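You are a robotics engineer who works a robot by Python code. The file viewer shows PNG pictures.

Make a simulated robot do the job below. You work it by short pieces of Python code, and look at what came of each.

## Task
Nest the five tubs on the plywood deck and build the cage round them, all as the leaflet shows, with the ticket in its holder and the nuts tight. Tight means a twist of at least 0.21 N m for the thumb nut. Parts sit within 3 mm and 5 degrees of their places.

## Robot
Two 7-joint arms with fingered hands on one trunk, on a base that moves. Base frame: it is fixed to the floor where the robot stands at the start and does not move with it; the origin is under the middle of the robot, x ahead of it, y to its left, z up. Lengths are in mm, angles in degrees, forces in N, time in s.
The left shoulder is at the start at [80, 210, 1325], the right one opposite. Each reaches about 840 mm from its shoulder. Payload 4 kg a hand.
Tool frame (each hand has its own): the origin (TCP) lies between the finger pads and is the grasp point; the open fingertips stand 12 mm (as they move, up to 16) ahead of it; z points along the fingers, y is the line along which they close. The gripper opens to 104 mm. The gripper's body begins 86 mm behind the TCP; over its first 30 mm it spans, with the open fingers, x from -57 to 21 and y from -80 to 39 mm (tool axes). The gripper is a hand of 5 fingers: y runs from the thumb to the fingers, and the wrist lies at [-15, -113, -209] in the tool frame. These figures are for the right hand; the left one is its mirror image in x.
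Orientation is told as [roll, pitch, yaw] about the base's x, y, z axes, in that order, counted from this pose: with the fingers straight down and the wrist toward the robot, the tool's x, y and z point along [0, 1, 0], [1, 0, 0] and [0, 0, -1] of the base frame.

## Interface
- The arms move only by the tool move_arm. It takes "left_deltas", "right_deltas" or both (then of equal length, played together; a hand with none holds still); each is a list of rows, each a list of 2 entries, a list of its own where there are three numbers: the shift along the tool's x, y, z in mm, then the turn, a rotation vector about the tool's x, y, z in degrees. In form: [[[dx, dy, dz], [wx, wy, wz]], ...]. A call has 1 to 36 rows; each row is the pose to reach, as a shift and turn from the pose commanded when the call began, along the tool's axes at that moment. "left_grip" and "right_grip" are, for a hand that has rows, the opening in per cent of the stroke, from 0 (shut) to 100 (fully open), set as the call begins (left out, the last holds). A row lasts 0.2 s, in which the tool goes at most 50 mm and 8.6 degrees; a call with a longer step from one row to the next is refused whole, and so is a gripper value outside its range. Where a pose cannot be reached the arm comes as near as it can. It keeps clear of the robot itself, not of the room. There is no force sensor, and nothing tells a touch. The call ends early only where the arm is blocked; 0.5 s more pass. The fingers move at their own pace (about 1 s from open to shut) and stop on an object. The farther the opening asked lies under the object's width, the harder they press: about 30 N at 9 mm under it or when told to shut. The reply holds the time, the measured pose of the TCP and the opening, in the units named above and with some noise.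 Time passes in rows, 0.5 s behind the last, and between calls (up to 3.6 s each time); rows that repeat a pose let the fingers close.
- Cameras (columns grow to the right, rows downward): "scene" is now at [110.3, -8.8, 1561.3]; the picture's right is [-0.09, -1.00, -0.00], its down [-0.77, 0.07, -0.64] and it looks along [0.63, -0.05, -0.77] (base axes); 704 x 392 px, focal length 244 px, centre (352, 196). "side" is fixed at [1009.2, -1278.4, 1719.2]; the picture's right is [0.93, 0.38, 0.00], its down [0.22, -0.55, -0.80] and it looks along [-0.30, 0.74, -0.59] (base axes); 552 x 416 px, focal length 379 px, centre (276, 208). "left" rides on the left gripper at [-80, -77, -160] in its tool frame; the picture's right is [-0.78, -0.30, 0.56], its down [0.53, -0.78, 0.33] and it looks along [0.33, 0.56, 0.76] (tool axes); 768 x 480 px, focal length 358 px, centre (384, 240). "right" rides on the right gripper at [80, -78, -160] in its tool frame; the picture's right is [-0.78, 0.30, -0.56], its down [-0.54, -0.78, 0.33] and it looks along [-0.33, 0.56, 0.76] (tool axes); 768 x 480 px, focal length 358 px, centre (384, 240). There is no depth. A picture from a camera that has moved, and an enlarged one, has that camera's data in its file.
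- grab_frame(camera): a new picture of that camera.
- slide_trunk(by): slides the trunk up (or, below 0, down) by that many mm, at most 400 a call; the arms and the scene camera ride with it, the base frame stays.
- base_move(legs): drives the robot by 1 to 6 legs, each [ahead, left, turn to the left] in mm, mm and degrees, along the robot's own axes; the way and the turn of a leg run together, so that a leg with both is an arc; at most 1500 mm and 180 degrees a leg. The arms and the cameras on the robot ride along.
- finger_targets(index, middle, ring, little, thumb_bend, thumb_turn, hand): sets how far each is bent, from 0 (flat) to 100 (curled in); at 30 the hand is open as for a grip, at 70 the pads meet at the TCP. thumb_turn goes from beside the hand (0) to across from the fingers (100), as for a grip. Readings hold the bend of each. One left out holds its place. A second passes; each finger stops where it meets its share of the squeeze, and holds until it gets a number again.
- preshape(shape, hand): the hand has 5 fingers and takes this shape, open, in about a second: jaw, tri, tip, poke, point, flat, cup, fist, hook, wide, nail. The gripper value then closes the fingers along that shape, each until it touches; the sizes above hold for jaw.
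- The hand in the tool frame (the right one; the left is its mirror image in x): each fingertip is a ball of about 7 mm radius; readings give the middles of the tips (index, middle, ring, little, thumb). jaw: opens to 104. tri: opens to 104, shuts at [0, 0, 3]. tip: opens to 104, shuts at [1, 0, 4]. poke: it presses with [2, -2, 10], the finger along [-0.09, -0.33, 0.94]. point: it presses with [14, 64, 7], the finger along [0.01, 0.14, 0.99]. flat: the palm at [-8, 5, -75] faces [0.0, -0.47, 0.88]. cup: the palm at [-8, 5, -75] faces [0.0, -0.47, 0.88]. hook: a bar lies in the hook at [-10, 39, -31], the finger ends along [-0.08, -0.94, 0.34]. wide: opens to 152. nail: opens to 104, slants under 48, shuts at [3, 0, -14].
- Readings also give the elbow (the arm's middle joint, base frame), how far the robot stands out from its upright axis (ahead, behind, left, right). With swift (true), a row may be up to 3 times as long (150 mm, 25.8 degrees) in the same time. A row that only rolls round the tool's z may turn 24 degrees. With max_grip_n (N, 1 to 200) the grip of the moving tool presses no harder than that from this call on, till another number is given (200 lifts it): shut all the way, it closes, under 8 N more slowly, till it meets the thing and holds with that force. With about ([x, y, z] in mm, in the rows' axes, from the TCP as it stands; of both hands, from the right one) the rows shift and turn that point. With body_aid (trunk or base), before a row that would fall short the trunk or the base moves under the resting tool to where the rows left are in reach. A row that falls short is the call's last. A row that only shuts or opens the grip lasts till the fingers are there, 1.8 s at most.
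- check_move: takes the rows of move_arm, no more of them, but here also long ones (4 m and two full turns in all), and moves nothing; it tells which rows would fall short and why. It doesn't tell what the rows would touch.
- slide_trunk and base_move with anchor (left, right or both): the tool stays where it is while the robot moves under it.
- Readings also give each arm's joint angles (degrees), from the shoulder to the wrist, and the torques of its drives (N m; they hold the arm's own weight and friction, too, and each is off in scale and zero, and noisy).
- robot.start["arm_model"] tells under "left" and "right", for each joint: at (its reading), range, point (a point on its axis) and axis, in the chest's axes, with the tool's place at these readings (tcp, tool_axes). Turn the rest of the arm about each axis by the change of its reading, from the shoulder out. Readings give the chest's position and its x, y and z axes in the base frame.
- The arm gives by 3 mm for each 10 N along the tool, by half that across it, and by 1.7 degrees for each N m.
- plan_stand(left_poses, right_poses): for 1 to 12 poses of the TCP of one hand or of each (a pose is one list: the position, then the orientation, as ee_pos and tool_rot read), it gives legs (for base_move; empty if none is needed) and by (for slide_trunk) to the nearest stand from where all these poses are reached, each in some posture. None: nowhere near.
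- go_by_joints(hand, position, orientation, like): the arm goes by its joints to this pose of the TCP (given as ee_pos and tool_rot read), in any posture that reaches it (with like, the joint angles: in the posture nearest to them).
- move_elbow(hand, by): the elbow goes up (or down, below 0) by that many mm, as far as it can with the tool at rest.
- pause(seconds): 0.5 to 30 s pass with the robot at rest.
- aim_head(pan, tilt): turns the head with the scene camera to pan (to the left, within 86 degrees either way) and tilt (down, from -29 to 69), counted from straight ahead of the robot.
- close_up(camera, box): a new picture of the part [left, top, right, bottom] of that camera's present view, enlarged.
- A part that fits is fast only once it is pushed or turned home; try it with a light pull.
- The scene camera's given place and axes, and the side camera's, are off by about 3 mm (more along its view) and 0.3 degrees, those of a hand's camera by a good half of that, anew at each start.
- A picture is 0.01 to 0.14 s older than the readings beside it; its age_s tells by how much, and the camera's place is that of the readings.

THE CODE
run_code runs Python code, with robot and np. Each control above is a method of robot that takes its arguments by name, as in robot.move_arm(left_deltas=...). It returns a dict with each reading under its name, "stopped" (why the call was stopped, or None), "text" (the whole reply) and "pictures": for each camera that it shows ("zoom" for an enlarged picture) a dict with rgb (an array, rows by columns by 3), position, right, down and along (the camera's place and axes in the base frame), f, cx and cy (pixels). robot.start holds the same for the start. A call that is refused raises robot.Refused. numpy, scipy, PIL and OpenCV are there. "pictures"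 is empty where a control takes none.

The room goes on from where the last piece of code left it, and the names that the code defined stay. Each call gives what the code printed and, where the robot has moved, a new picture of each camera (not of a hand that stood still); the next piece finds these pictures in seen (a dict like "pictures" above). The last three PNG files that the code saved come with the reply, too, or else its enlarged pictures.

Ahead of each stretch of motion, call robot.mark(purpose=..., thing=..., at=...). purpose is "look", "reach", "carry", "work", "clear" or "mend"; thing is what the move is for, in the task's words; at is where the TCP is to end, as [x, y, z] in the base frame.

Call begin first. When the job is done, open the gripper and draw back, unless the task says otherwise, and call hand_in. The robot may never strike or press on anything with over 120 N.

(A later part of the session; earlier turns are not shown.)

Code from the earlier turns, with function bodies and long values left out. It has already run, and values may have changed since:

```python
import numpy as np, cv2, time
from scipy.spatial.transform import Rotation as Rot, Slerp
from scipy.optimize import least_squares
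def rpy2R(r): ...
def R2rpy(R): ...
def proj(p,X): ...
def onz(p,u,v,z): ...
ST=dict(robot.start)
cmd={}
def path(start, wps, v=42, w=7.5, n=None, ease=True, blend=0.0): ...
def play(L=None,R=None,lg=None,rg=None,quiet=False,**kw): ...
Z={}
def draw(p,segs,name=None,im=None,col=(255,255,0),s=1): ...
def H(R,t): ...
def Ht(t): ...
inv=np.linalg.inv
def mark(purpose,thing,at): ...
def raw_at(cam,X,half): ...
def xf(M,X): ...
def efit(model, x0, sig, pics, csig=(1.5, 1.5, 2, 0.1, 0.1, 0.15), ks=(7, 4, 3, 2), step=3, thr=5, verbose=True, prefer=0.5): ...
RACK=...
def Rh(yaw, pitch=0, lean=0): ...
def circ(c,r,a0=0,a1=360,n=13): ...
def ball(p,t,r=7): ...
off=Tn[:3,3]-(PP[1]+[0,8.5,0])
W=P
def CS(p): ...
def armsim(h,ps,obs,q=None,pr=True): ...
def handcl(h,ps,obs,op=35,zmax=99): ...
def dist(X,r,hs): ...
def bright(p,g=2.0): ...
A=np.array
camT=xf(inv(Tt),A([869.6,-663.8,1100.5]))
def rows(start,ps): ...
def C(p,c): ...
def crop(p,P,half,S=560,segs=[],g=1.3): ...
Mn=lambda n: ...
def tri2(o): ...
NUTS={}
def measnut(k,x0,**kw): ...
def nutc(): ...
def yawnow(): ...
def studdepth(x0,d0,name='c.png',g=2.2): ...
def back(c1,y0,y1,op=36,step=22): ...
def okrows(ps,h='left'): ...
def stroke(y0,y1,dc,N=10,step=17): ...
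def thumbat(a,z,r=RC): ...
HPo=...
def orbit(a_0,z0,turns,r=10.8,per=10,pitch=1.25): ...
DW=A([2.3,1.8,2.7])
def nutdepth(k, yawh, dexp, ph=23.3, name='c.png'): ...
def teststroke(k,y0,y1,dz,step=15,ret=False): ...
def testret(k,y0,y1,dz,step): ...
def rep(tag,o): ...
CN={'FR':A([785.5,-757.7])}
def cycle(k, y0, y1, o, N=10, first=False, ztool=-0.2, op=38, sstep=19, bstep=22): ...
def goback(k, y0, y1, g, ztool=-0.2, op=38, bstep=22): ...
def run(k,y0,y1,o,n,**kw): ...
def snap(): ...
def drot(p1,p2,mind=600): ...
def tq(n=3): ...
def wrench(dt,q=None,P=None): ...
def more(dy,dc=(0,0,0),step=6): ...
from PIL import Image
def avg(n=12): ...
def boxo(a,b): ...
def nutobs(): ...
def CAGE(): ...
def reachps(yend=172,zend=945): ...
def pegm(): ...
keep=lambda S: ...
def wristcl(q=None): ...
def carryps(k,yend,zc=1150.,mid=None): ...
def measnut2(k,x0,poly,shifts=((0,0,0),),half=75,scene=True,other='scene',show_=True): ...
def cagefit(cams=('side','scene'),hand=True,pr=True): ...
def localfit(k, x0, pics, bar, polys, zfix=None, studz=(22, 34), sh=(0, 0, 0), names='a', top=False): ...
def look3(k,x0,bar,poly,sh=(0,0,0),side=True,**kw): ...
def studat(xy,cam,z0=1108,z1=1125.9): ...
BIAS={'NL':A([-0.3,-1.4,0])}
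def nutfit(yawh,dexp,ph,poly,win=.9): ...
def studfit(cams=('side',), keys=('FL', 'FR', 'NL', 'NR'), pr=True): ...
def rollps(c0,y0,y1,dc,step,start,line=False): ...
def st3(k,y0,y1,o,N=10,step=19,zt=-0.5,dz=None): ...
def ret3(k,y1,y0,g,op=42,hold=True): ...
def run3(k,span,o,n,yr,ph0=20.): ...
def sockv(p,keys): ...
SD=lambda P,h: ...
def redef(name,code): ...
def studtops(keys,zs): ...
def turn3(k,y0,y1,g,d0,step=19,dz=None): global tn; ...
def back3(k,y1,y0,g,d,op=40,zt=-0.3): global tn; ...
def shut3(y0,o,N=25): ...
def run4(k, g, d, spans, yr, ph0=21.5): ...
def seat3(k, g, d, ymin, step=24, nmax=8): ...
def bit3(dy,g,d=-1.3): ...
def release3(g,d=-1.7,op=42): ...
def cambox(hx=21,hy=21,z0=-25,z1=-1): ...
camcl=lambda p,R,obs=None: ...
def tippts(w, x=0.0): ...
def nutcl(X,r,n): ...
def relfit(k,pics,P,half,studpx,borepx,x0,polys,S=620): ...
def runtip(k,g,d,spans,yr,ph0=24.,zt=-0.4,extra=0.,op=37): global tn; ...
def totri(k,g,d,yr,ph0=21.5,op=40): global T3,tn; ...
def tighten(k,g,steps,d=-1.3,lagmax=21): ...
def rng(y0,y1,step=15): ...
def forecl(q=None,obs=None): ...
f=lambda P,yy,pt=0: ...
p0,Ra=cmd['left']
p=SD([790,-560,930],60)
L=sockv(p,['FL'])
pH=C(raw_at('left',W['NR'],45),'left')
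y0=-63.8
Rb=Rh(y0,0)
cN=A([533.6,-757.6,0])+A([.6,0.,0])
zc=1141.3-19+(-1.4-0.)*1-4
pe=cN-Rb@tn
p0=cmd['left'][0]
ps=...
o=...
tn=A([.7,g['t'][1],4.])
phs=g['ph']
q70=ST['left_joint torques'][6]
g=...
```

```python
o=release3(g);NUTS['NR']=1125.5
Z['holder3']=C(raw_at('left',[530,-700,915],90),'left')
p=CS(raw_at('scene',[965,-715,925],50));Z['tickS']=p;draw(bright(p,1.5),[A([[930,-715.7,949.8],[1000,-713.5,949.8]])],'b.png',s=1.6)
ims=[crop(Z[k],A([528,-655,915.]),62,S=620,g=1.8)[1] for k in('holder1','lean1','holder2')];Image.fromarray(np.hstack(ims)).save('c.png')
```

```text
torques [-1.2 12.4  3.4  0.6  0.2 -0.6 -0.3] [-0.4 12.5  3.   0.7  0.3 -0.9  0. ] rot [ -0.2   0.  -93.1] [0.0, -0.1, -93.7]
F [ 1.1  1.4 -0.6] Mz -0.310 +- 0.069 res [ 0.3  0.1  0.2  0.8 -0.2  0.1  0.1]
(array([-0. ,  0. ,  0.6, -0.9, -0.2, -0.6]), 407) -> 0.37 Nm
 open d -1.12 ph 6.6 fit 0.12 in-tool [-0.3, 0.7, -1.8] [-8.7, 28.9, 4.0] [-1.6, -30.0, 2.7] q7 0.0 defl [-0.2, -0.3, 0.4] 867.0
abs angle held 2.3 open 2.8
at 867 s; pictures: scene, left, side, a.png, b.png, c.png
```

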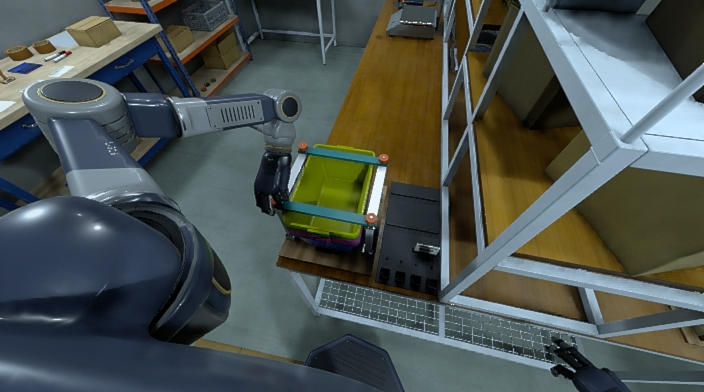

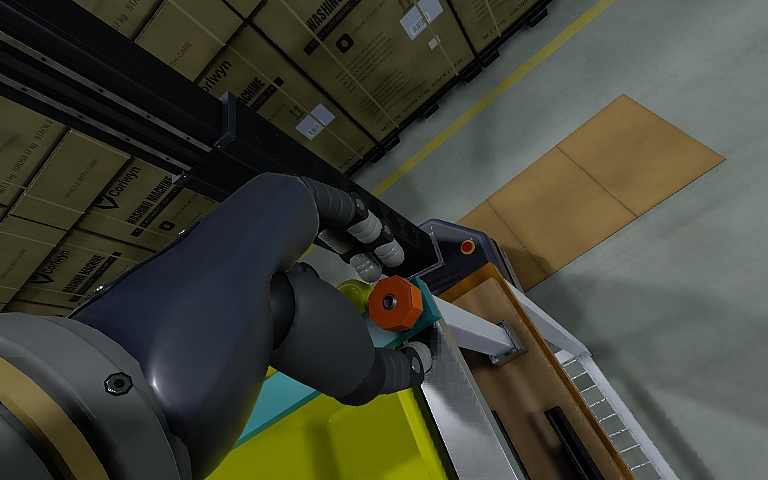

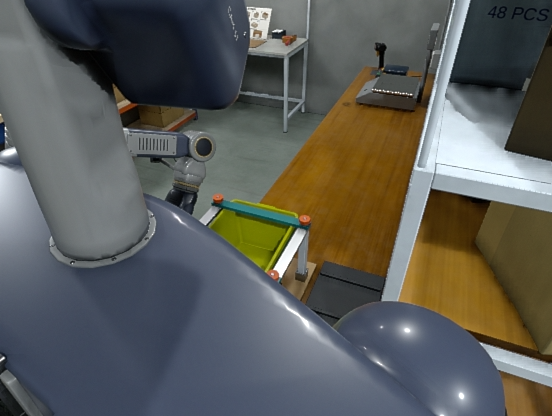

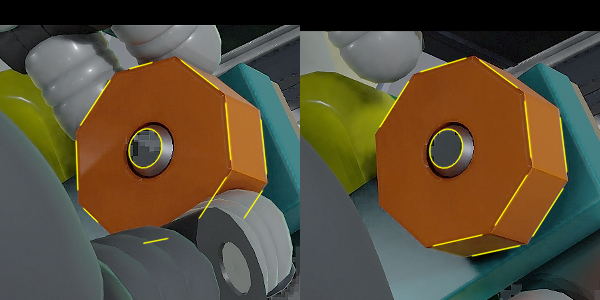

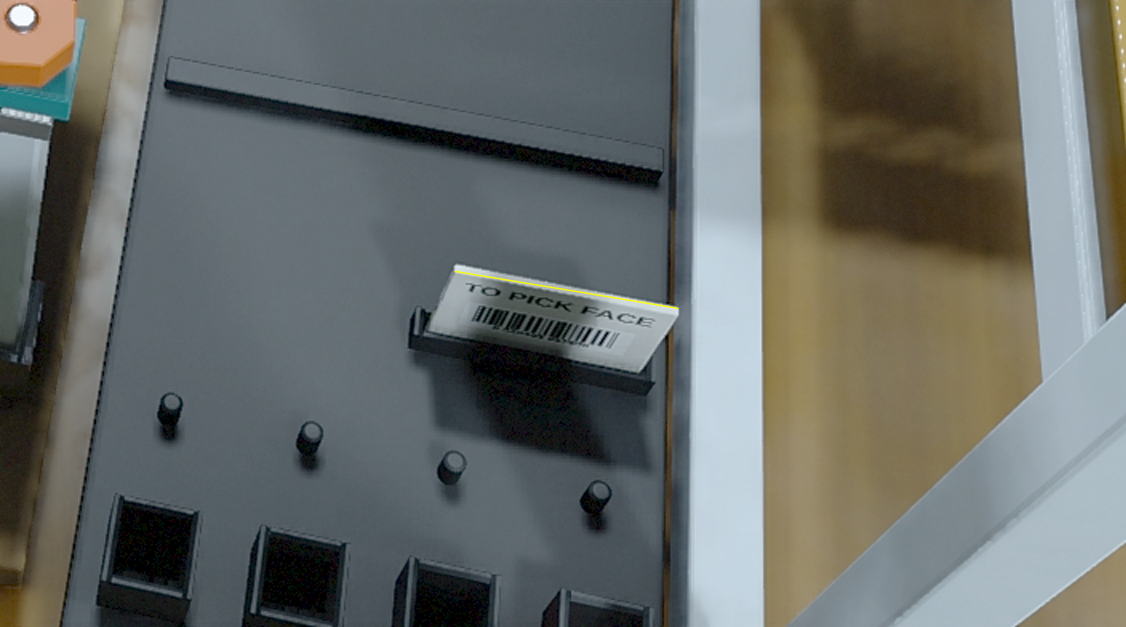

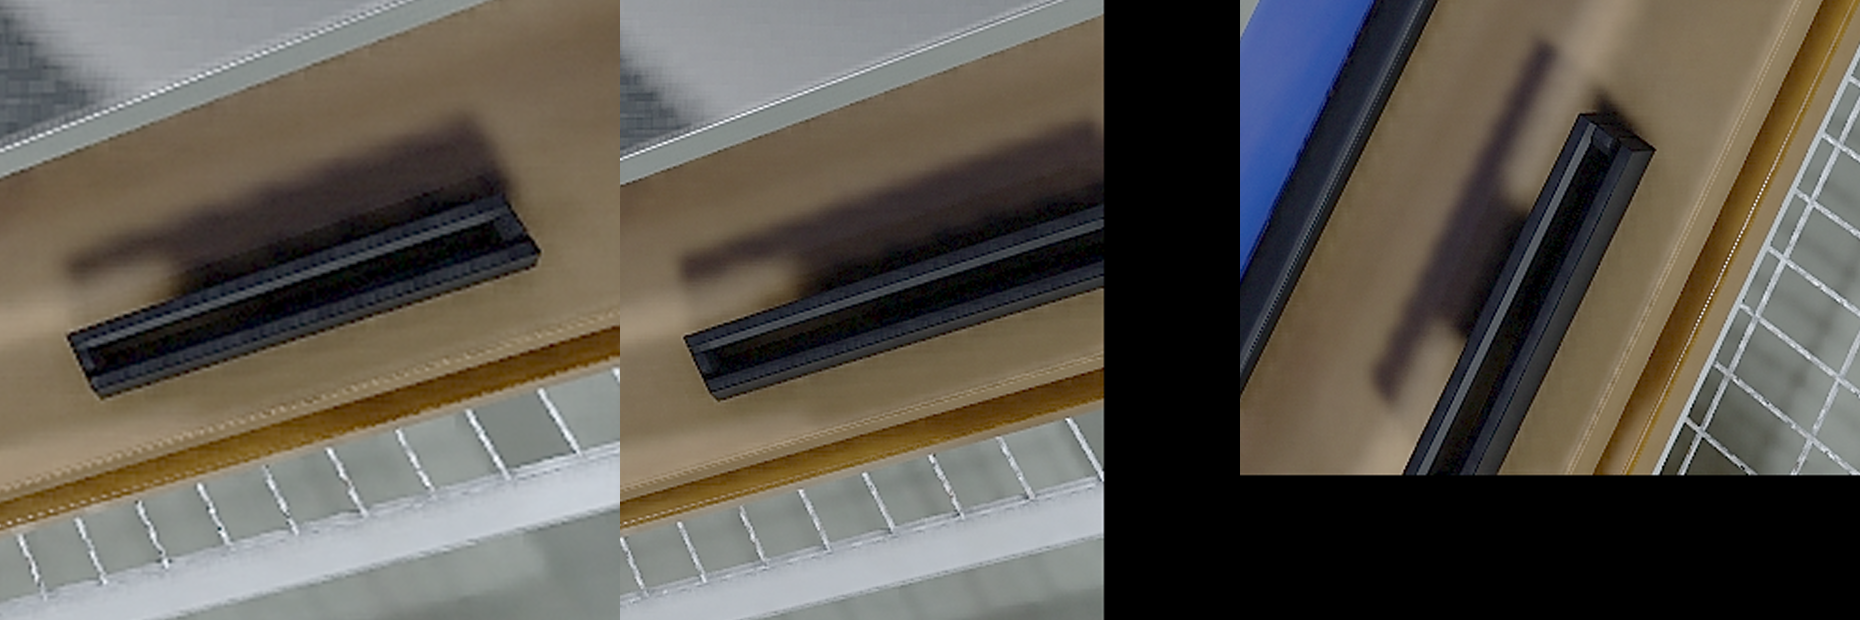

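```python
qa,ia=crop(Z['holder1'],A([528,-688,918.]),16,S=620,g=2.6);qb,ib=crop(Z['holder2'],A([528,-688,918.]),16,S=620,g=2.6);qc,ic=crop(Z['lean1'],A([528,-615,918.]),16,S=620,g=2.6)
qd,id_=crop(Z['holder3'],A([528,-688,918.]),16,S=620,g=2.6)
Image.fromarray(np.vstack([np.hstack([ia,ib]),np.hstack([ic,id_])])).save('a.png');print([Z[k]['position'].round() for k in('holder1','holder2','lean1','holder3')])
```

```text
[array([ 465., -635., 1290.]), array([ 422., -770., 1285.]), array([ 467., -631., 1287.]), array([ 461., -671., 1284.])]
at 867 s; pictures: a.png
```

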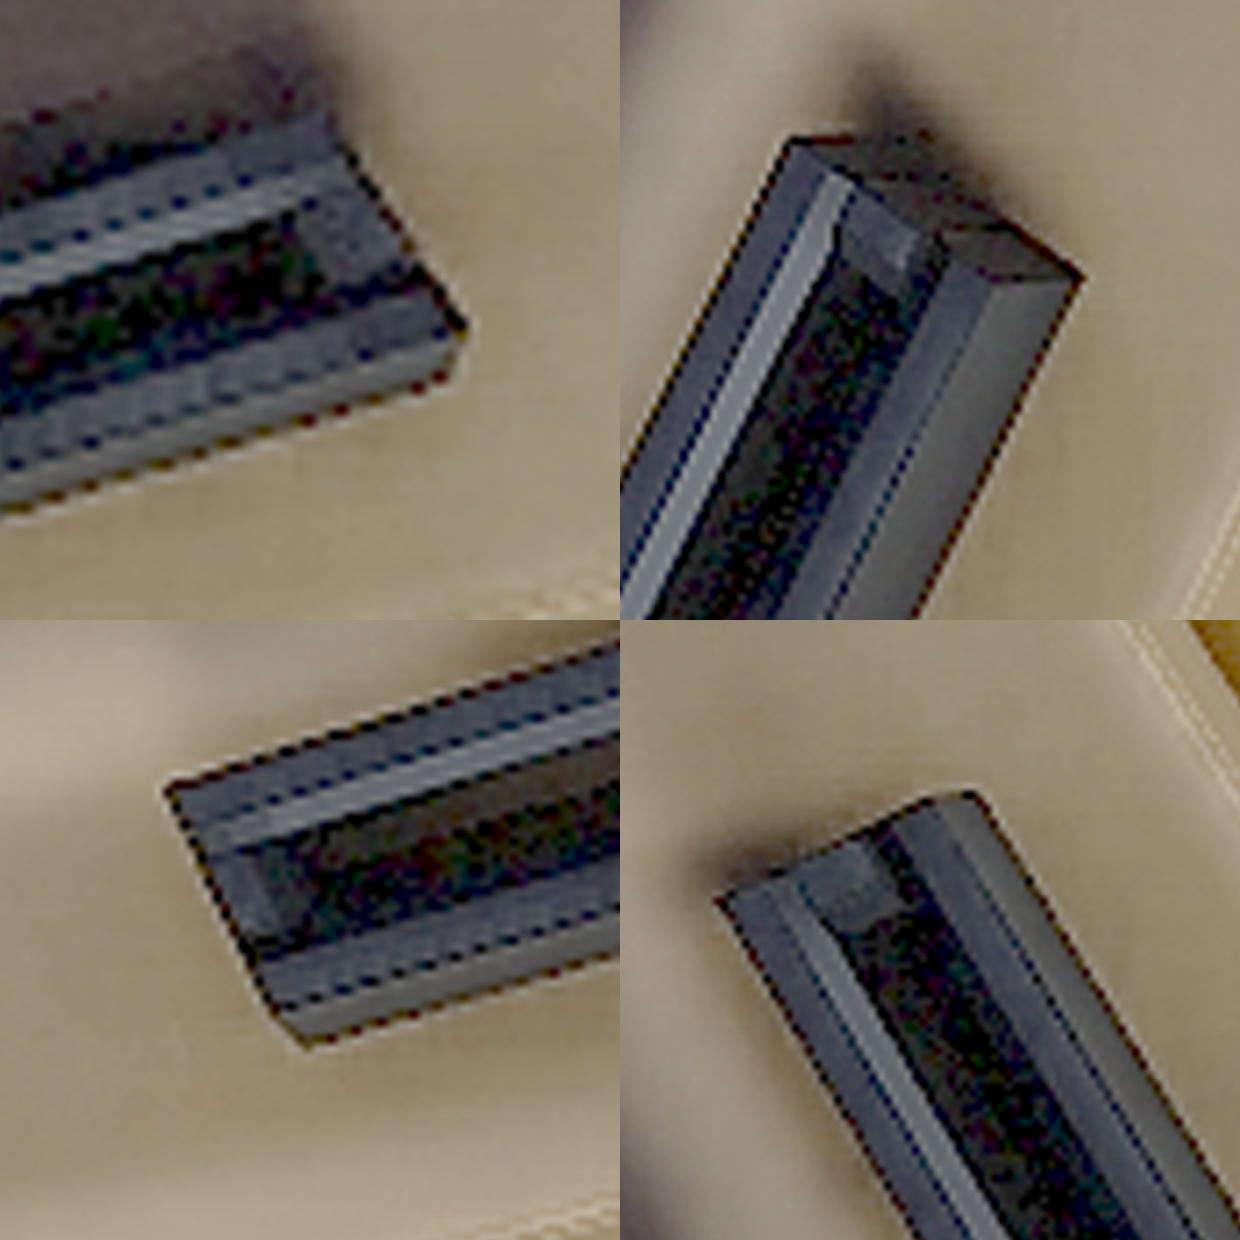

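```python
print('top far -y corner',tri2([(qa,(326,115)),(qb,(172,141)),(qd,(96,280))]))
print('top near -y corner',tri2([(qa,(468,328)),(qb,(372,282)),(qd,(312,176))]))
print('bottom near -y',tri2([(qa,(452,380)),(qb,(464,277)),(qd,(356,170))]),onz(qb,464,277,909),onz(qd,356,170,909))
for z in(919,921,923):
    print(z,[onz(q,*uv,z).round(1).tolist() for q,uv in((qb,(172,141)),(qb,(372,282)),(qd,(96,280)),(qd,(312,176)),(qc,(165,170)),(qc,(272,388)))])
z=921
print('chamfer top far',onz(qb,212,172,z).round(1),'far slot edge',onz(qb,216,232,z-1.6).round(1),'near wall inner',onz(qb,325,238,z).round(1),'end inner',onz(qb,245,268,z-1.6).round(1))
print('+y end: chamfer top',onz(qc,400,160,z).round(1),'slot edge',onz(qc,400,190,z-1.6).round(1),'near inner',onz(qc,400,303,z).round(1),'end',onz(qc,262,255,z).round(1),onz(qc,300,250,z-1.6).round(1))
import os;print([f for f in os.listdir('.') if f.endswith('.png')][:60]);print([k for k in Z if 'leaf' in k.lower() or 'lf' in k.lower()],list(Z.keys())[:30])
```

```text
top far -y corner (array([ 535.5, -692.6,  924.8]), np.float64(0.328330207517065))
top near -y corner (array([ 523.5, -692.5,  925. ]), np.float64(0.5293240250695959))
bottom near -y (array([ 523.5, -692.7,  911.8]), np.float64(0.38320879354463266)) [ 524.3 -692.1  909. ] [ 523.7 -693.1  909. ]
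919 [[537.4, -691.3, 919.0], [525.5, -691.2, 919.0], [536.6, -693.3, 919.0], [524.1, -693.1, 919.0], [536.5, -611.7, 919.0], [524.8, -611.8, 919.0]]
921 [[536.8, -691.7, 921.0], [525.0, -691.7, 921.0], [536.2, -693.2, 921.0], [523.8, -693.0, 921.0], [536.1, -611.8, 921.0], [524.5, -611.9, 921.0]]
923 [[536.2, -692.2, 923.0], [524.4, -692.1, 923.0], [535.8, -693.1, 923.0], [523.4, -692.9, 923.0], [535.8, -611.9, 923.0], [524.1, -612.0, 923.0]]
chamfer top far [ 534.3 -691.6  921. ] far slot edge [ 533.4 -688.8  919.4] near wall inner [ 527.9 -692.1  921. ] end inner [ 531.3 -688.2  919.4]
+y end: chamfer top [ 533.1 -622.1  921. ] slot edge [ 532.  -621.4  919.4] near inner [ 526.6 -619.1  921. ] end [ 530.7 -614.2  921. ] [ 530.7 -615.9  919.4]
['a.png', 'c.png', 'scene.png', 'left.png', 'side.png', 'b.png']
[] ['s_all', 's_blue', 's_red', 's_green', 'd_blue', 'd_green', 'l_all', 'r_all', 'l_green', 's_deck', 'd_deck', 'r_deck', 's_deck2', 's_tray2', 'r_blue', 's_end', 's_g2', 'd_g2', 'l_g2', 'r_g2', 'y_scene', 'y_side', 'r_tray1', 'l_tray1', 'r_tray2', 'r_tray3', 'sP', 'cP', 'cD', 'l_tray2']
at 867 s; pictures: none, as the robot has not moved
```

```python
tk=A([-0.3,0.,3.5]);Rk=Rh(91.8,1.5);Pk=A([965.,-714.6,939.5]);pk_=Pk-Rk@tk-DW
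p0,Ra=cmd['left'];y=yawnow()
a=[(p0+[0,0,11],Rh(y+6,0)),(p0+[0,0,24],Rh(y+14,0)),(p0+[2,0,34],Rh(y+22,0))]
a+=[(a[-1][0],Rh(yy,0)) for yy in np.linspace(y+22,-5,4)[1:]]
wp=[(A([700,-735,1170.]),Rh(35,0)),(A([850,-715,1165.]),Rh(72,0)),(A([888,-712,1100.]),Rh(88,1)),(A([895,-715,985.]),Rk),(pk_+[-40,-1,12],Rk),(pk_,Rk)]
ps=a+path(a[-1],wp,v=42,w=8.2);ok=okrows(ps);print(len(ps),ok)
cc=[camcl(p,R) for p,R in ps];print(cc);cl=handcl('left',ps,CAGE(),op=30);print(cl);q=A(ST['left_joint angles']);fc=[];wc=[]
for p_ in ps: q=armsim('left',[p_],RACK,q=q,pr=False);fc.append(forecl(q)[0]);wc.append(wristcl(q)[0])
print(fc,wc,q.round())
# the place
for pt in(-8,-10,-12):
    Rq=Rh(0,pt);pq=A([529.8,-652.2,951.])-Rq@tk-DW;print(pt,[handcl('left',[(pq+[0,0,dz],Rq)],CAGE(),op=op) for dz,op in((0,3),(16,3),(0,18),(18,18))],camcl(pq,Rq,CAGE()))
robot.check_move(left_deltas=rows(cmd['left'],[(pk_,Rk),(pk_+[-80,0,230],Rk),(A([470,-700,1170.]),Rh(20,-10)),(pq+[-50,0,30],Rq),(pq,Rq)]))['text']
```

```text
24 True
[529.6, 543.7, 554.1, 573.0, 571.5, 549.1, 523.9, 480.9, 436.9, 391.4, 342.7, 294.0, 245.6, 197.7, 149.9, 101.7, 63.9, 37.5, 32.5, 12.8, 8.5, 8.1, 7.5, 15.9]
[0, 10, 20, 20, 20, 21, 21, 28, 43, 46, 49, 51, 42, 33, 31, 42, 52, 42, 40, 39, 37, 63, 95, 110]
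[189.2, 201.3, 211.5, 215.5, 215.1, 216.1, 211.7, 206.9, 205.8, 208.0, 213.1, 213.0, 205.3, 184.9, 164.5, 154.1, 146.4, 133.8, 117.3, 96.2, 72.9, 53.4, 50.5, 51.5] [437.2, 449.9, 461.4, 501.6, 532.6, 550.1, 531.8, 499.6, 465.4, 429.4, 392.0, 352.6, 313.0, 272.9, 232.0, 189.9, 155.4, 122.3, 106.6, 101.7, 94.7, 74.6, 41.1, 26.3] [ -5.  48. -86.  67.  13. -77.  95.]
-8 [[3], [0], [2], [-2]] 82.4
-10 [[3], [2], [2], [0]] 87.9
-12 [[5], [4], [3], [2]] 93.3
at 867 s; pictures: scene, side
```

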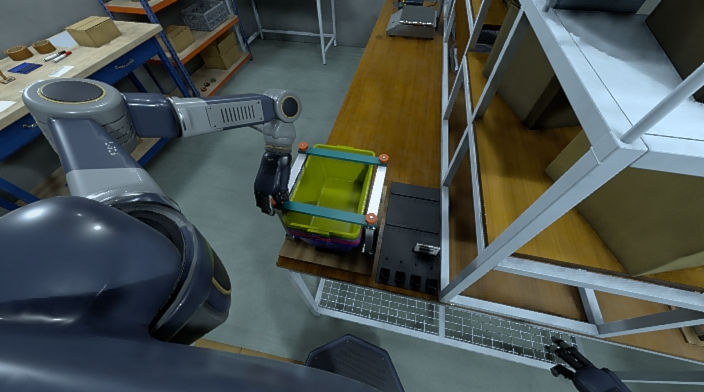

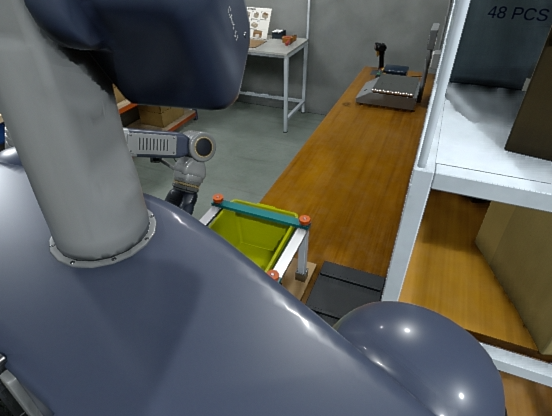

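```python
wp=[(A([700,-735,1170.]),Rh(35,0)),(A([848,-715,1165.]),Rh(72,0)),(A([884,-712,1100.]),Rh(88,1)),(A([888,-712,975.]),Rk),(pk_+[-40,2.5,8],Rk),(pk_+[-12,1.5,0],Rk),(pk_,Rk)]
ps=a+path(a[-1],wp,v=42,w=8.2);cc=[camcl(p,R) for p,R in ps];cl=handcl('left',ps,CAGE(),op=30);print(cc[-9:],min(cl[3:]))
if okrows(ps) and min(cc)>7.5:
    mark('clear','thumb nut',a[2][0]);r=play(L=a[:3],quiet=True)
    mark('reach','ticket',pk_);r=play(L=ps[3:],lg=30);print(ST['left_fingertips'])
    pH=C(raw_at('left',[965,-714.6,930],50),'left');Rt=rpy2R(ST['left_tool_rot']);tp=A(ST['left_fingertips'])@Rt.T+pH['position']-Rt@camT;print(tp.round(1))
    TK=[A([[930,-716.8,949.8],[1000,-714.6,949.8],[1000,-714.6,905]]),A([[930,-716.8,949.8],[930,-716.8,905]])]
    draw(bright(pH,1.6),TK+[ball(pH,t) for t in tp[[0,1,4]]],'a.png',s=1.5)
```

```text
[96.8, 61.7, 37.8, 32.1, 18.2, 15.6, 12.6, 9.3, 15.9] 20
left pos [962.9, -717.8, 941.8] rot [0.1, 1.8, 91.9] w 31.7 | cmd [ 962.4 -716.3  940.3] [-0.   1.5 91.8] q [-5.5, 60.5, -104.1, 67.9, 28.5, -73.6, 106.8] elbow [655.2, -809.6, 1265.1]
[[-9.0, 22.2, 4.6], [9.4, 23.0, 3.5], [25.1, -7.2, -56.4], [37.1, -8.4, -62.0], [0.5, -23.9, 2.7]]
[[ 971.9 -694.4  938.4]
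 [ 953.5 -694.2  939.5]
 [ 938.9 -723.  1000.3]
 [ 926.9 -724.4 1006. ]
 [ 964.  -740.7  941.8]]
at 873 s; pictures: scene, left, side, a.png
```

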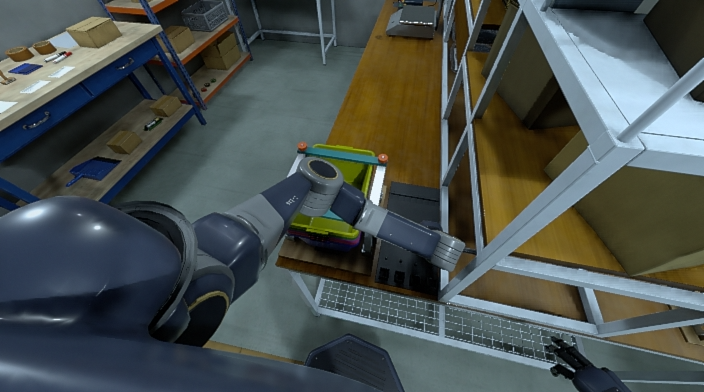

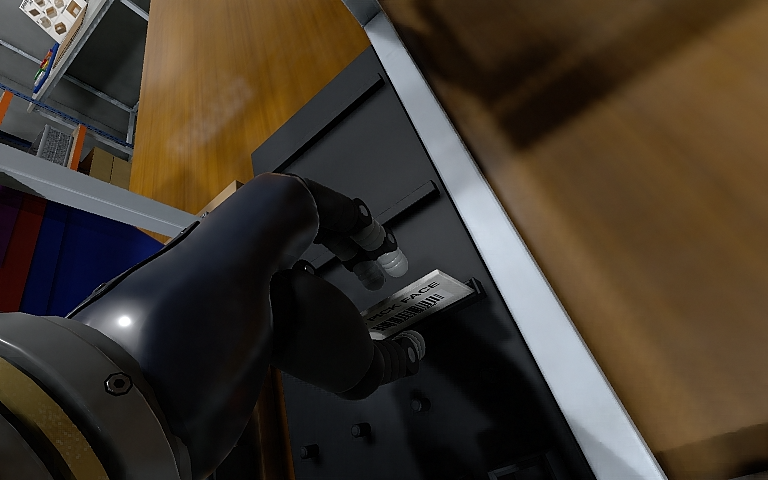

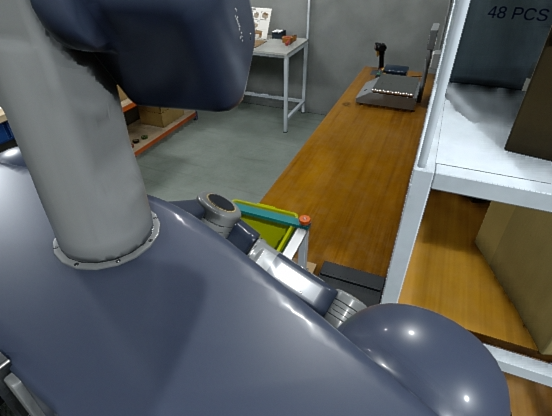

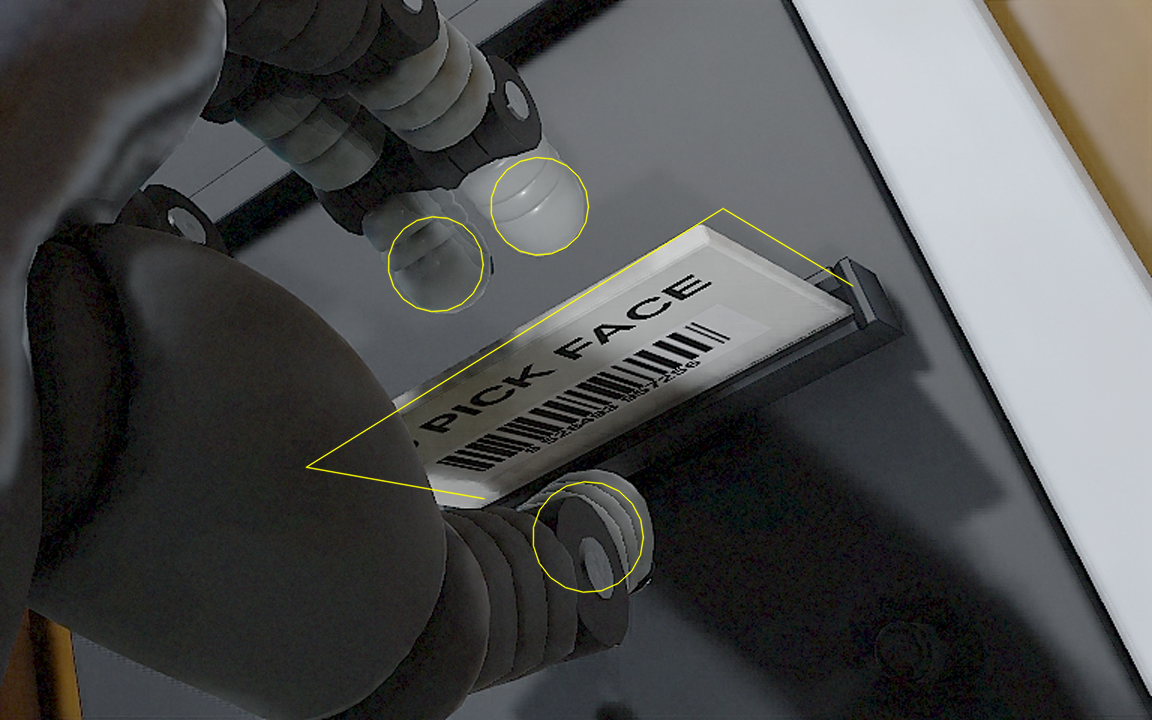

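```python
r=play(L=[cmd['left']],lg=0,max_grip_n=10,quiet=True);print(ST['left_fingertips'],ST['left_grip_width'],(A(ST['left_ee_pos'])-cmd['left'][0]).round(1))
pH=C(raw_at('left',[965,-714.6,930],50),'left');draw(bright(pH,1.6),[],'a.png',s=1.5)
```

```text
[[-9.0, 2.3, 3.8], [8.3, 3.8, 3.5], [25.1, -7.0, -62.8], [36.2, -8.4, -69.5], [0.0, -10.3, 2.3]] 0.0 [ 0.8 -1.2  1.3]
at 876 s; pictures: scene, left, side, a.png
```

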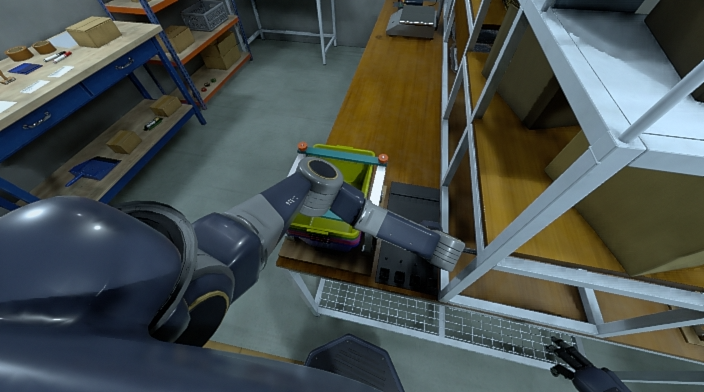

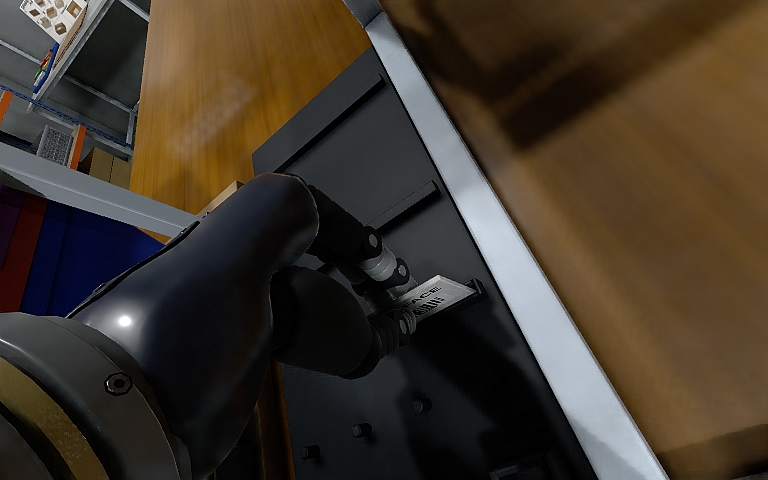

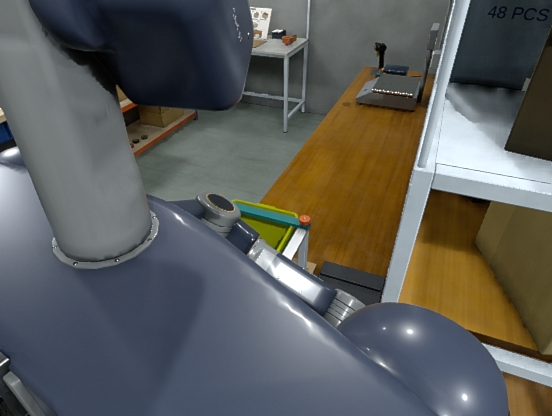

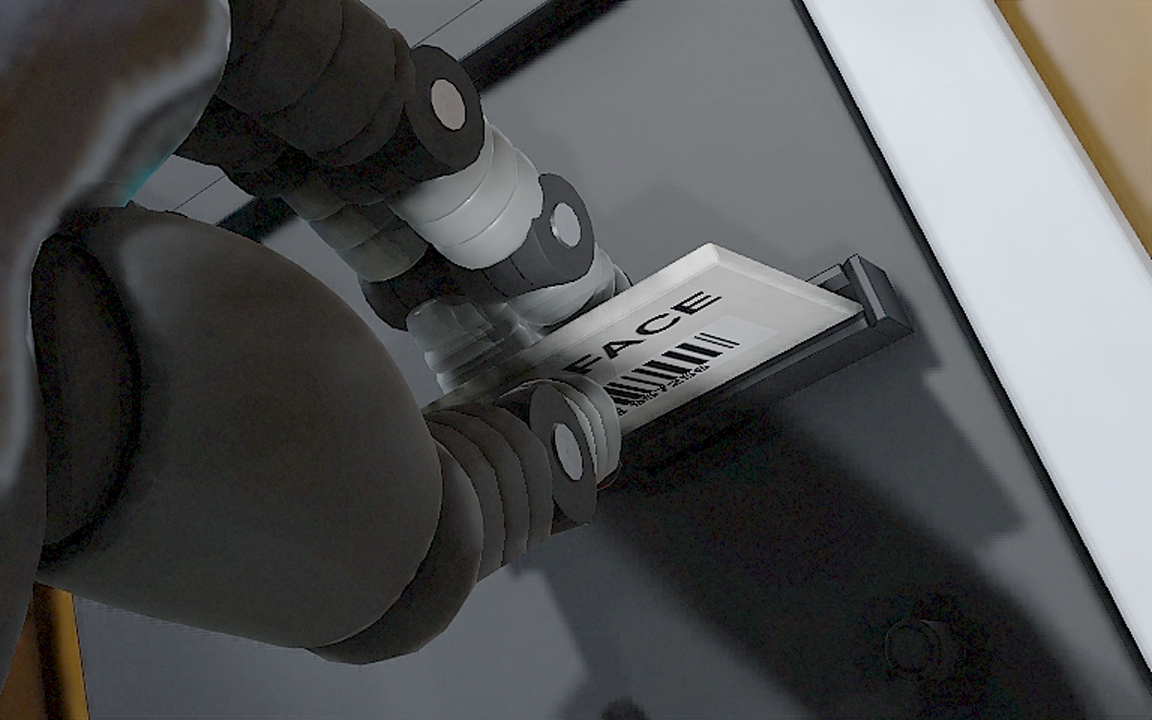

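```python
p0,Ra=cmd['left'];tk=A([-0.3,-3.5,3.5]);Rq=Rh(0,-13);pq=A([529.8,-652.2,951.])-Rq@tk-DW
a=[(p0+[0,0,5],Ra),(p0+[0,0,12],Ra),(p0+[0,1,19],Ra)]
wp=[(p0+[-35,4,24],Ra),(A([886,-712,985.]),Ra),(A([882,-712,1110.]),Rh(86,0)),(A([845,-708,1195.]),Rh(72,-2)),(A([690,-690,1205.]),Rh(40,-6)),(A([520,-662,1200.]),Rh(10,-11)),(A([466,-655,1150.]),Rh(2,-13)),(A([462,-654,1020.]),Rq),(pq+[-42,0,33],Rq),(pq+[-12,0,27],Rq)]
ps=a+path(a[-1],wp,v=44,w=8);ok=okrows(ps);print(len(ps),ok);cc=[camcl(p,R) for p,R in ps];cl=handcl('left',ps,CAGE(),op=3);print(cc[:8],cl)
TP_=A([[x,-3.5,z] for x in(-36,0,36) for z in(-8,45)]);tc=[round(float(dist(TP_@R.T+p+DW,np.full(6,2.),CAGE()))) for p,R in ps];print(tc)
q=A(ST['left_joint angles']);fc=[]
for p_ in ps: q=armsim('left',[p_],RACK,q=q,pr=False);fc.append(round(forecl(q)[0]))
print(fc,q.round())
if ok and min(cc)>6 and min(cl)>8 and min(tc)>15 and min(fc)>15:
    mark('carry','ticket',pq);r=play(L=ps);print(ST['left_fingertips'])
    pH=C(raw_at('left',[526,-660,940],62),'left');Z['tk1']=pH
    def holderm(x0=523.8,x1=535.8,y0=-692.5,y1=-611.9,zt=923.5,zb=909.5): return [A([[x0,y0,zt],[x0,y1,zt]]),A([[x1,y0,zt],[x1,y1,zt]]),A([[x0,y0,zt],[x1,y0,zt]]),A([[x0,y1,zt],[x1,y1,zt]]),A([[x0,y0,zb],[x0,y1,zb]]),A([[x0,y0,zb],[x1,y0,zb]])]
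    draw(bright(pH,1.8),holderm(),'a.png',s=1.7)
```

```text
26 True
[15.9, 15.1, 8.1, 4.5, 9.0, 19.0, 29.7, 35.1] [110, 110, 111, 86, 45, 28, 32, 35, 50, 66, 70, 70, 77, 94, 98, 99, 97, 90, 85, 64, 49, 35, 27, 28, 7, 1]
[131, 131, 131, 107, 71, 59, 52, 45, 33, 35, 50, 41, 38, 49, 57, 59, 61, 54, 49, 35, 45, 59, 69, 73, 59, 43]
[59, 60, 61, 56, 59, 59, 66, 80, 103, 135, 162, 187, 209, 220, 220, 205, 196, 198, 207, 208, 204, 184, 164, 139, 114, 104] [  61.   55.  -69.   38.  101.  -90. -112.]
at 876 s; pictures: scene, side
```

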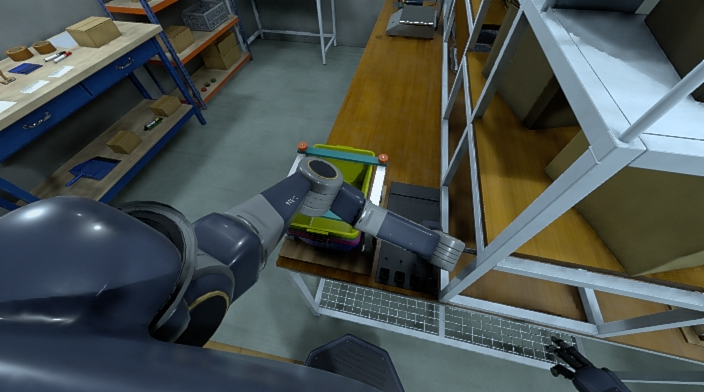

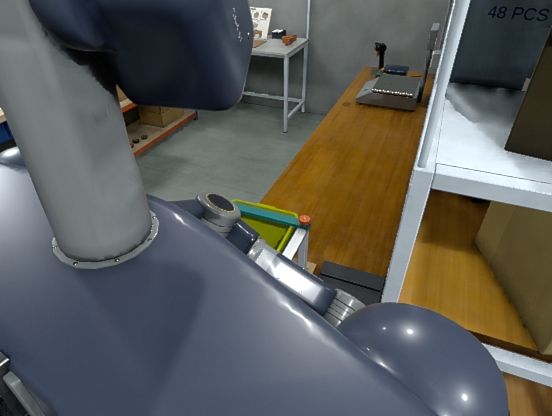

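```python
a=[(p0+[0,0,5],Ra),(p0+[0,0,10],Ra),(p0+[-3,1,14],Ra)]
wp=[(p0+[-40,5,15],Ra),(A([888,-711,962.]),Ra),(A([880,-712,1000.]),Ra),(A([882,-712,1110.]),Rh(86,0)),(A([845,-708,1195.]),Rh(72,-2)),(A([690,-690,1205.]),Rh(40,-6)),(A([520,-662,1200.]),Rh(10,-11)),(A([466,-655,1150.]),Rh(2,-13)),(A([462,-654,1010.]),Rq),(pq+[-48,0,24],Rq),(pq+[-15,0,19],Rq)]
ps=a+path(a[-1],wp,v=44,w=8);ok=okrows(ps);print(len(ps),ok);cc=[camcl(p,R) for p,R in ps];cl=handcl('left',ps,CAGE(),op=3);print(cc[:8],cl)
tc=[round(float(dist(TP_@R.T+p+DW,np.full(6,2.),CAGE()))) for p,R in ps];print(min(tc))
def holderm(x0=523.8,x1=535.8,y0=-692.5,y1=-611.9,zt=923.5,zb=909.5): return [A([[x0,y0,zt],[x0,y1,zt]]),A([[x1,y0,zt],[x1,y1,zt]]),A([[x0,y0,zt],[x1,y0,zt]]),A([[x0,y1,zt],[x1,y1,zt]]),A([[x0,y0,zb],[x0,y1,zb]]),A([[x0,y0,zb],[x1,y0,zb]])]
if ok and min(cc)>8 and min(cl)>=8 and min(tc)>15:
    mark('carry','ticket',pq);r=play(L=ps);print(ST['left_fingertips'])
    pH=C(raw_at('left',[522,-660,940],62),'left');Z['tk1']=pH
    draw(bright(pH,1.8),holderm(),'a.png',s=1.7)
```

```text
26 True
[15.9, 15.9, 13.1, 11.3, 20.2, 22.4, 26.2, 35.9] [110, 110, 107, 82, 40, 23, 28, 33, 47, 64, 71, 70, 76, 93, 98, 99, 97, 90, 84, 63, 46, 34, 27, 34, 15, 9]
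31
left pos [516.0, -655.6, 973.9] rot [0.0, -12.9, -0.1] w 0.0 | cmd [ 515.1 -653.7  971.5] [  0. -13.   0.] q [63.0, 58.9, -84.5, 37.6, 115.2, -85.7, -114.6] elbow [390.4, -928.5, 1252.1]
[[-9.0, 2.3, 3.8], [9.1, 2.6, 3.4], [25.1, -4.4, -66.0], [36.7, -6.2, -70.5], [-0.1, -9.9, 3.7]]
at 882 s; pictures: scene, left, side, a.png
```

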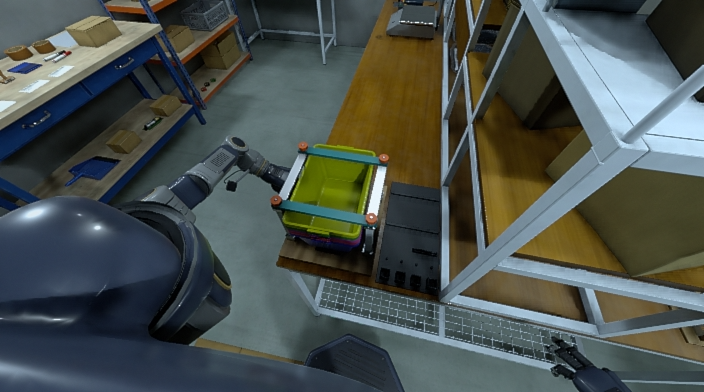

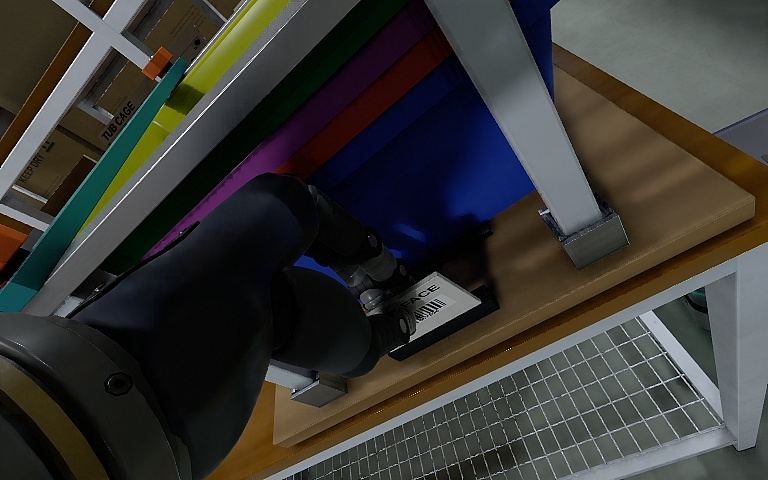

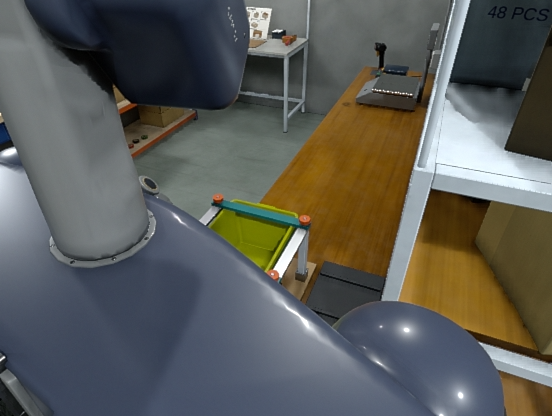

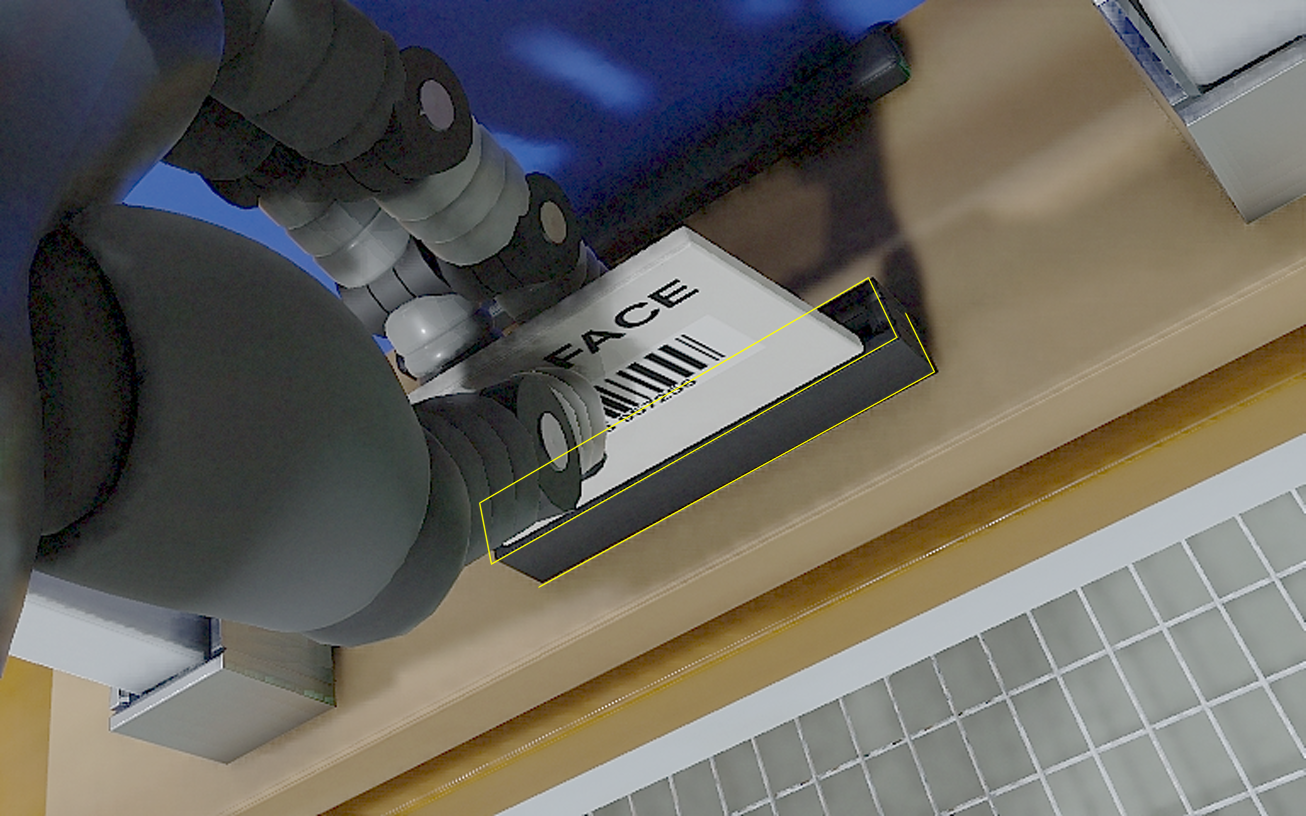

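```python
def tickfit(pH,pts,prior=None,name='b',extra=[]):
    Rt=np.c_[pH['right'],pH['down'],pH['along']]@np.linalg.inv(CAX);Pt=pH['position']-Rt@camT;Mt=H(Rt,Pt)
    Mk=lambda v:Mt@Ht([0,v[1],3.6])@H(Rot.from_rotvec(np.radians(v[3:6])).as_matrix(),[0,0,0])@Ht([v[0],0,v[2]-3.6])  # top middle of the ticket
    cn=lambda v:A([[-v[6]/2,-1.1,0],[-v[6]/2,-1.1,v[7]],[v[6]/2,-1.1,v[7]],[v[6]/2,-1.1,0]])
    v0=A([0,-3.7,-7,0,0,0,70,50.]);sg=A([3,.5,3,6,3,3,.3,.3])
    def res(v):
        U=proj(pH,xf(Mk(v),cn(v)));return np.r_[np.concatenate([(U[i]-A(p))/1. for i,p in pts.items()]),(v-v0)/sg]
    v=least_squares(res,v0).x;print('picked',v.round(1))
    def mod(v,i):
        c=cn(v);b=c+[0,2.2,0];L=[A([c[0]+[2,0,0],c[0]+[17,0,0]]),A([b[0]+[2,0,0],b[0]+[14,0,0]]),A([b[0]+[0,0,2],b[1]-[0,0,2]]),A([c[0]+[0,0,2],c[1]-[0,0,2]]),A([c[1]+[2,0,0],c[1]+[50,0,0]]),A([c[2]-[1,0,0],c[2]-[8,0,0]])];return [xf(Mk(v),S) for S in L]
    v2,pp,sd=efit(mod,v,[.7,.4,.7,2,1.5,1.5,.2,.2],[pH],csig=(.001,)*6,ks=(3,2),step=.7);print('edges',v2.round(1),sd.round(1))
    M=Mk(v2);c=xf(M,cn(v2)+[0,1.1,0]);print('corners',c.round(1).tolist());print('tilt from upright %.1f, yaw %.1f, slope %.1f'%(np.degrees(np.arctan2(M[0,2],-M[2,2])),np.degrees(np.arctan2(-M[0,0],M[1,0])),np.degrees(np.arcsin(M[2,0]))),'true tcp - cmd',(Pt-cmd['left'][0]).round(1))
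    draw(bright(pH,1.8),mod(v2,0)+extra,name+'.png',s=1.7);return v2,M,c
Rt=rpy2R(ST['left_tool_rot']);CAX=Rt.T@np.c_[pH['right'],pH['down'],pH['along']];print(CAX.T.round(3))
hm=holderm();vis=[A([hm[0][0],hm[0][0]+[0,6,0]]),A([hm[1][0],hm[1][0]+[0,10,0]]),hm[2],hm[4],hm[5],A([hm[0][1],hm[4][1]])]+sockv(pH,['NL','NR'])
x_,pp,sd=efit(lambda x,i:vis,[0.],[1.],[pH],csig=(1.5,1.5,1.5,.1,.1,.1),ks=(4,3,2),step=1);pH2=pp[0]
v,M,c=tickfit(pH2,{0:(688/1.7,240/1.7),1:(862/1.7,352/1.7),2:(503/1.7,546/1.7)},extra=vis)
```

```text
[[-0.8 -0.3  0.6]
 [ 0.5 -0.8  0.3]
 [ 0.3  0.6  0.8]]
n [176] of [346] med px 0.32 cam [[-0.9, 0.41, 0.62, -0.09, -0.07, -0.15]]
picked [ 1.3 -3.2 -7.8  5.9 -2.3  1.7 69.7 50. ]
n [223] of [245] med px 0.07 cam [[-0.0, -0.0, 0.0, 0.0, -0.0, 0.0]]
edges [ 1.1 -3.3 -7.7  6.  -2.4  1.6 69.7 50. ] [0.2 0.3 0.5 0.2 0.2 0.2 0.2 0.2]
corners [[513.0, -686.5, 984.1], [518.9, -688.6, 934.5], [521.3, -618.9, 931.8], [515.3, -616.9, 981.5]]
tilt from upright 6.8, yaw -1.9, slope -2.2 true tcp - cmd [2.7 0.5 4.4]
at 882 s; pictures: b.png
```

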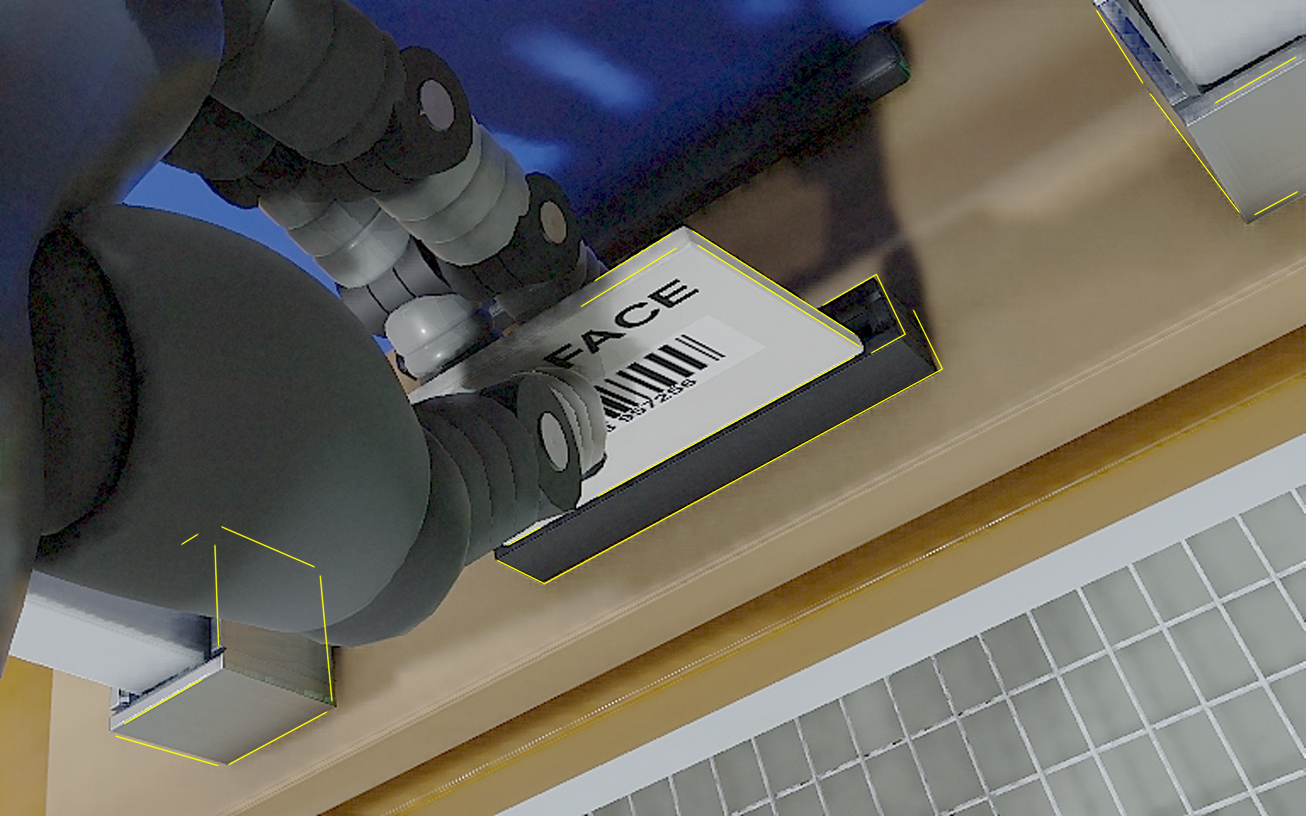

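```python
def tickmove(M,v,Pb,tilt):
    # hand pose that puts the middle of the ticket's lower edge at Pb
    Mb=M@Ht([0,0,v[7]]);Md=H(Rh(0,-tilt),Pb);Dl=Md@inv(Mb);Rc_=Dl[:3,:3]@cmd['left'][1]
    rel=Mb[:3,3]-(cmd['left'][0]+off);return (A(Pb)-Dl[:3,:3]@rel-off,Rc_)
off=A([2.7,0.5,4.4]);tg=tickmove(M,v,[529.8,-651.7,926.6],4.8);print(tg[0],R2rpy(tg[1]));print(handcl('left',[tg,(tg[0]-[0,0,15],tg[1])],CAGE(),op=3))
p0,Ra=cmd['left'];ps=path(cmd['left'],[(tg[0]+[-2.5,0,2.5],tg[1]),tg],v=5,w=2)
if okrows(ps):
    r=play(L=ps);pH=C(raw_at('left',[528,-660,935],62),'left');Z['tk2']=pH
    hm=holderm(y0=-691.3);vis=[A([hm[0][0],hm[0][0]+[0,70,0]]),hm[2],hm[4],hm[5],A([hm[0][1],hm[4][1]])]
    draw(bright(pH,1.9),vis,'a.png',s=1.7)
```

```text
[ 526.4 -653.3  965. ] [  2.3 -11.    1.4]
[4, 5]
left pos [527.1, -654.4, 966.3] rot [2.3, -10.9, 1.3] w 0.0 | cmd [ 526.4 -653.3  965. ] [  2.3 -11.    1.4] q [66.5, 56.9, -85.6, 44.8, 112.3, -79.8, -111.4] elbow [386.9, -946.1, 1241.7]
at 883 s; pictures: scene, left, side, a.png
```

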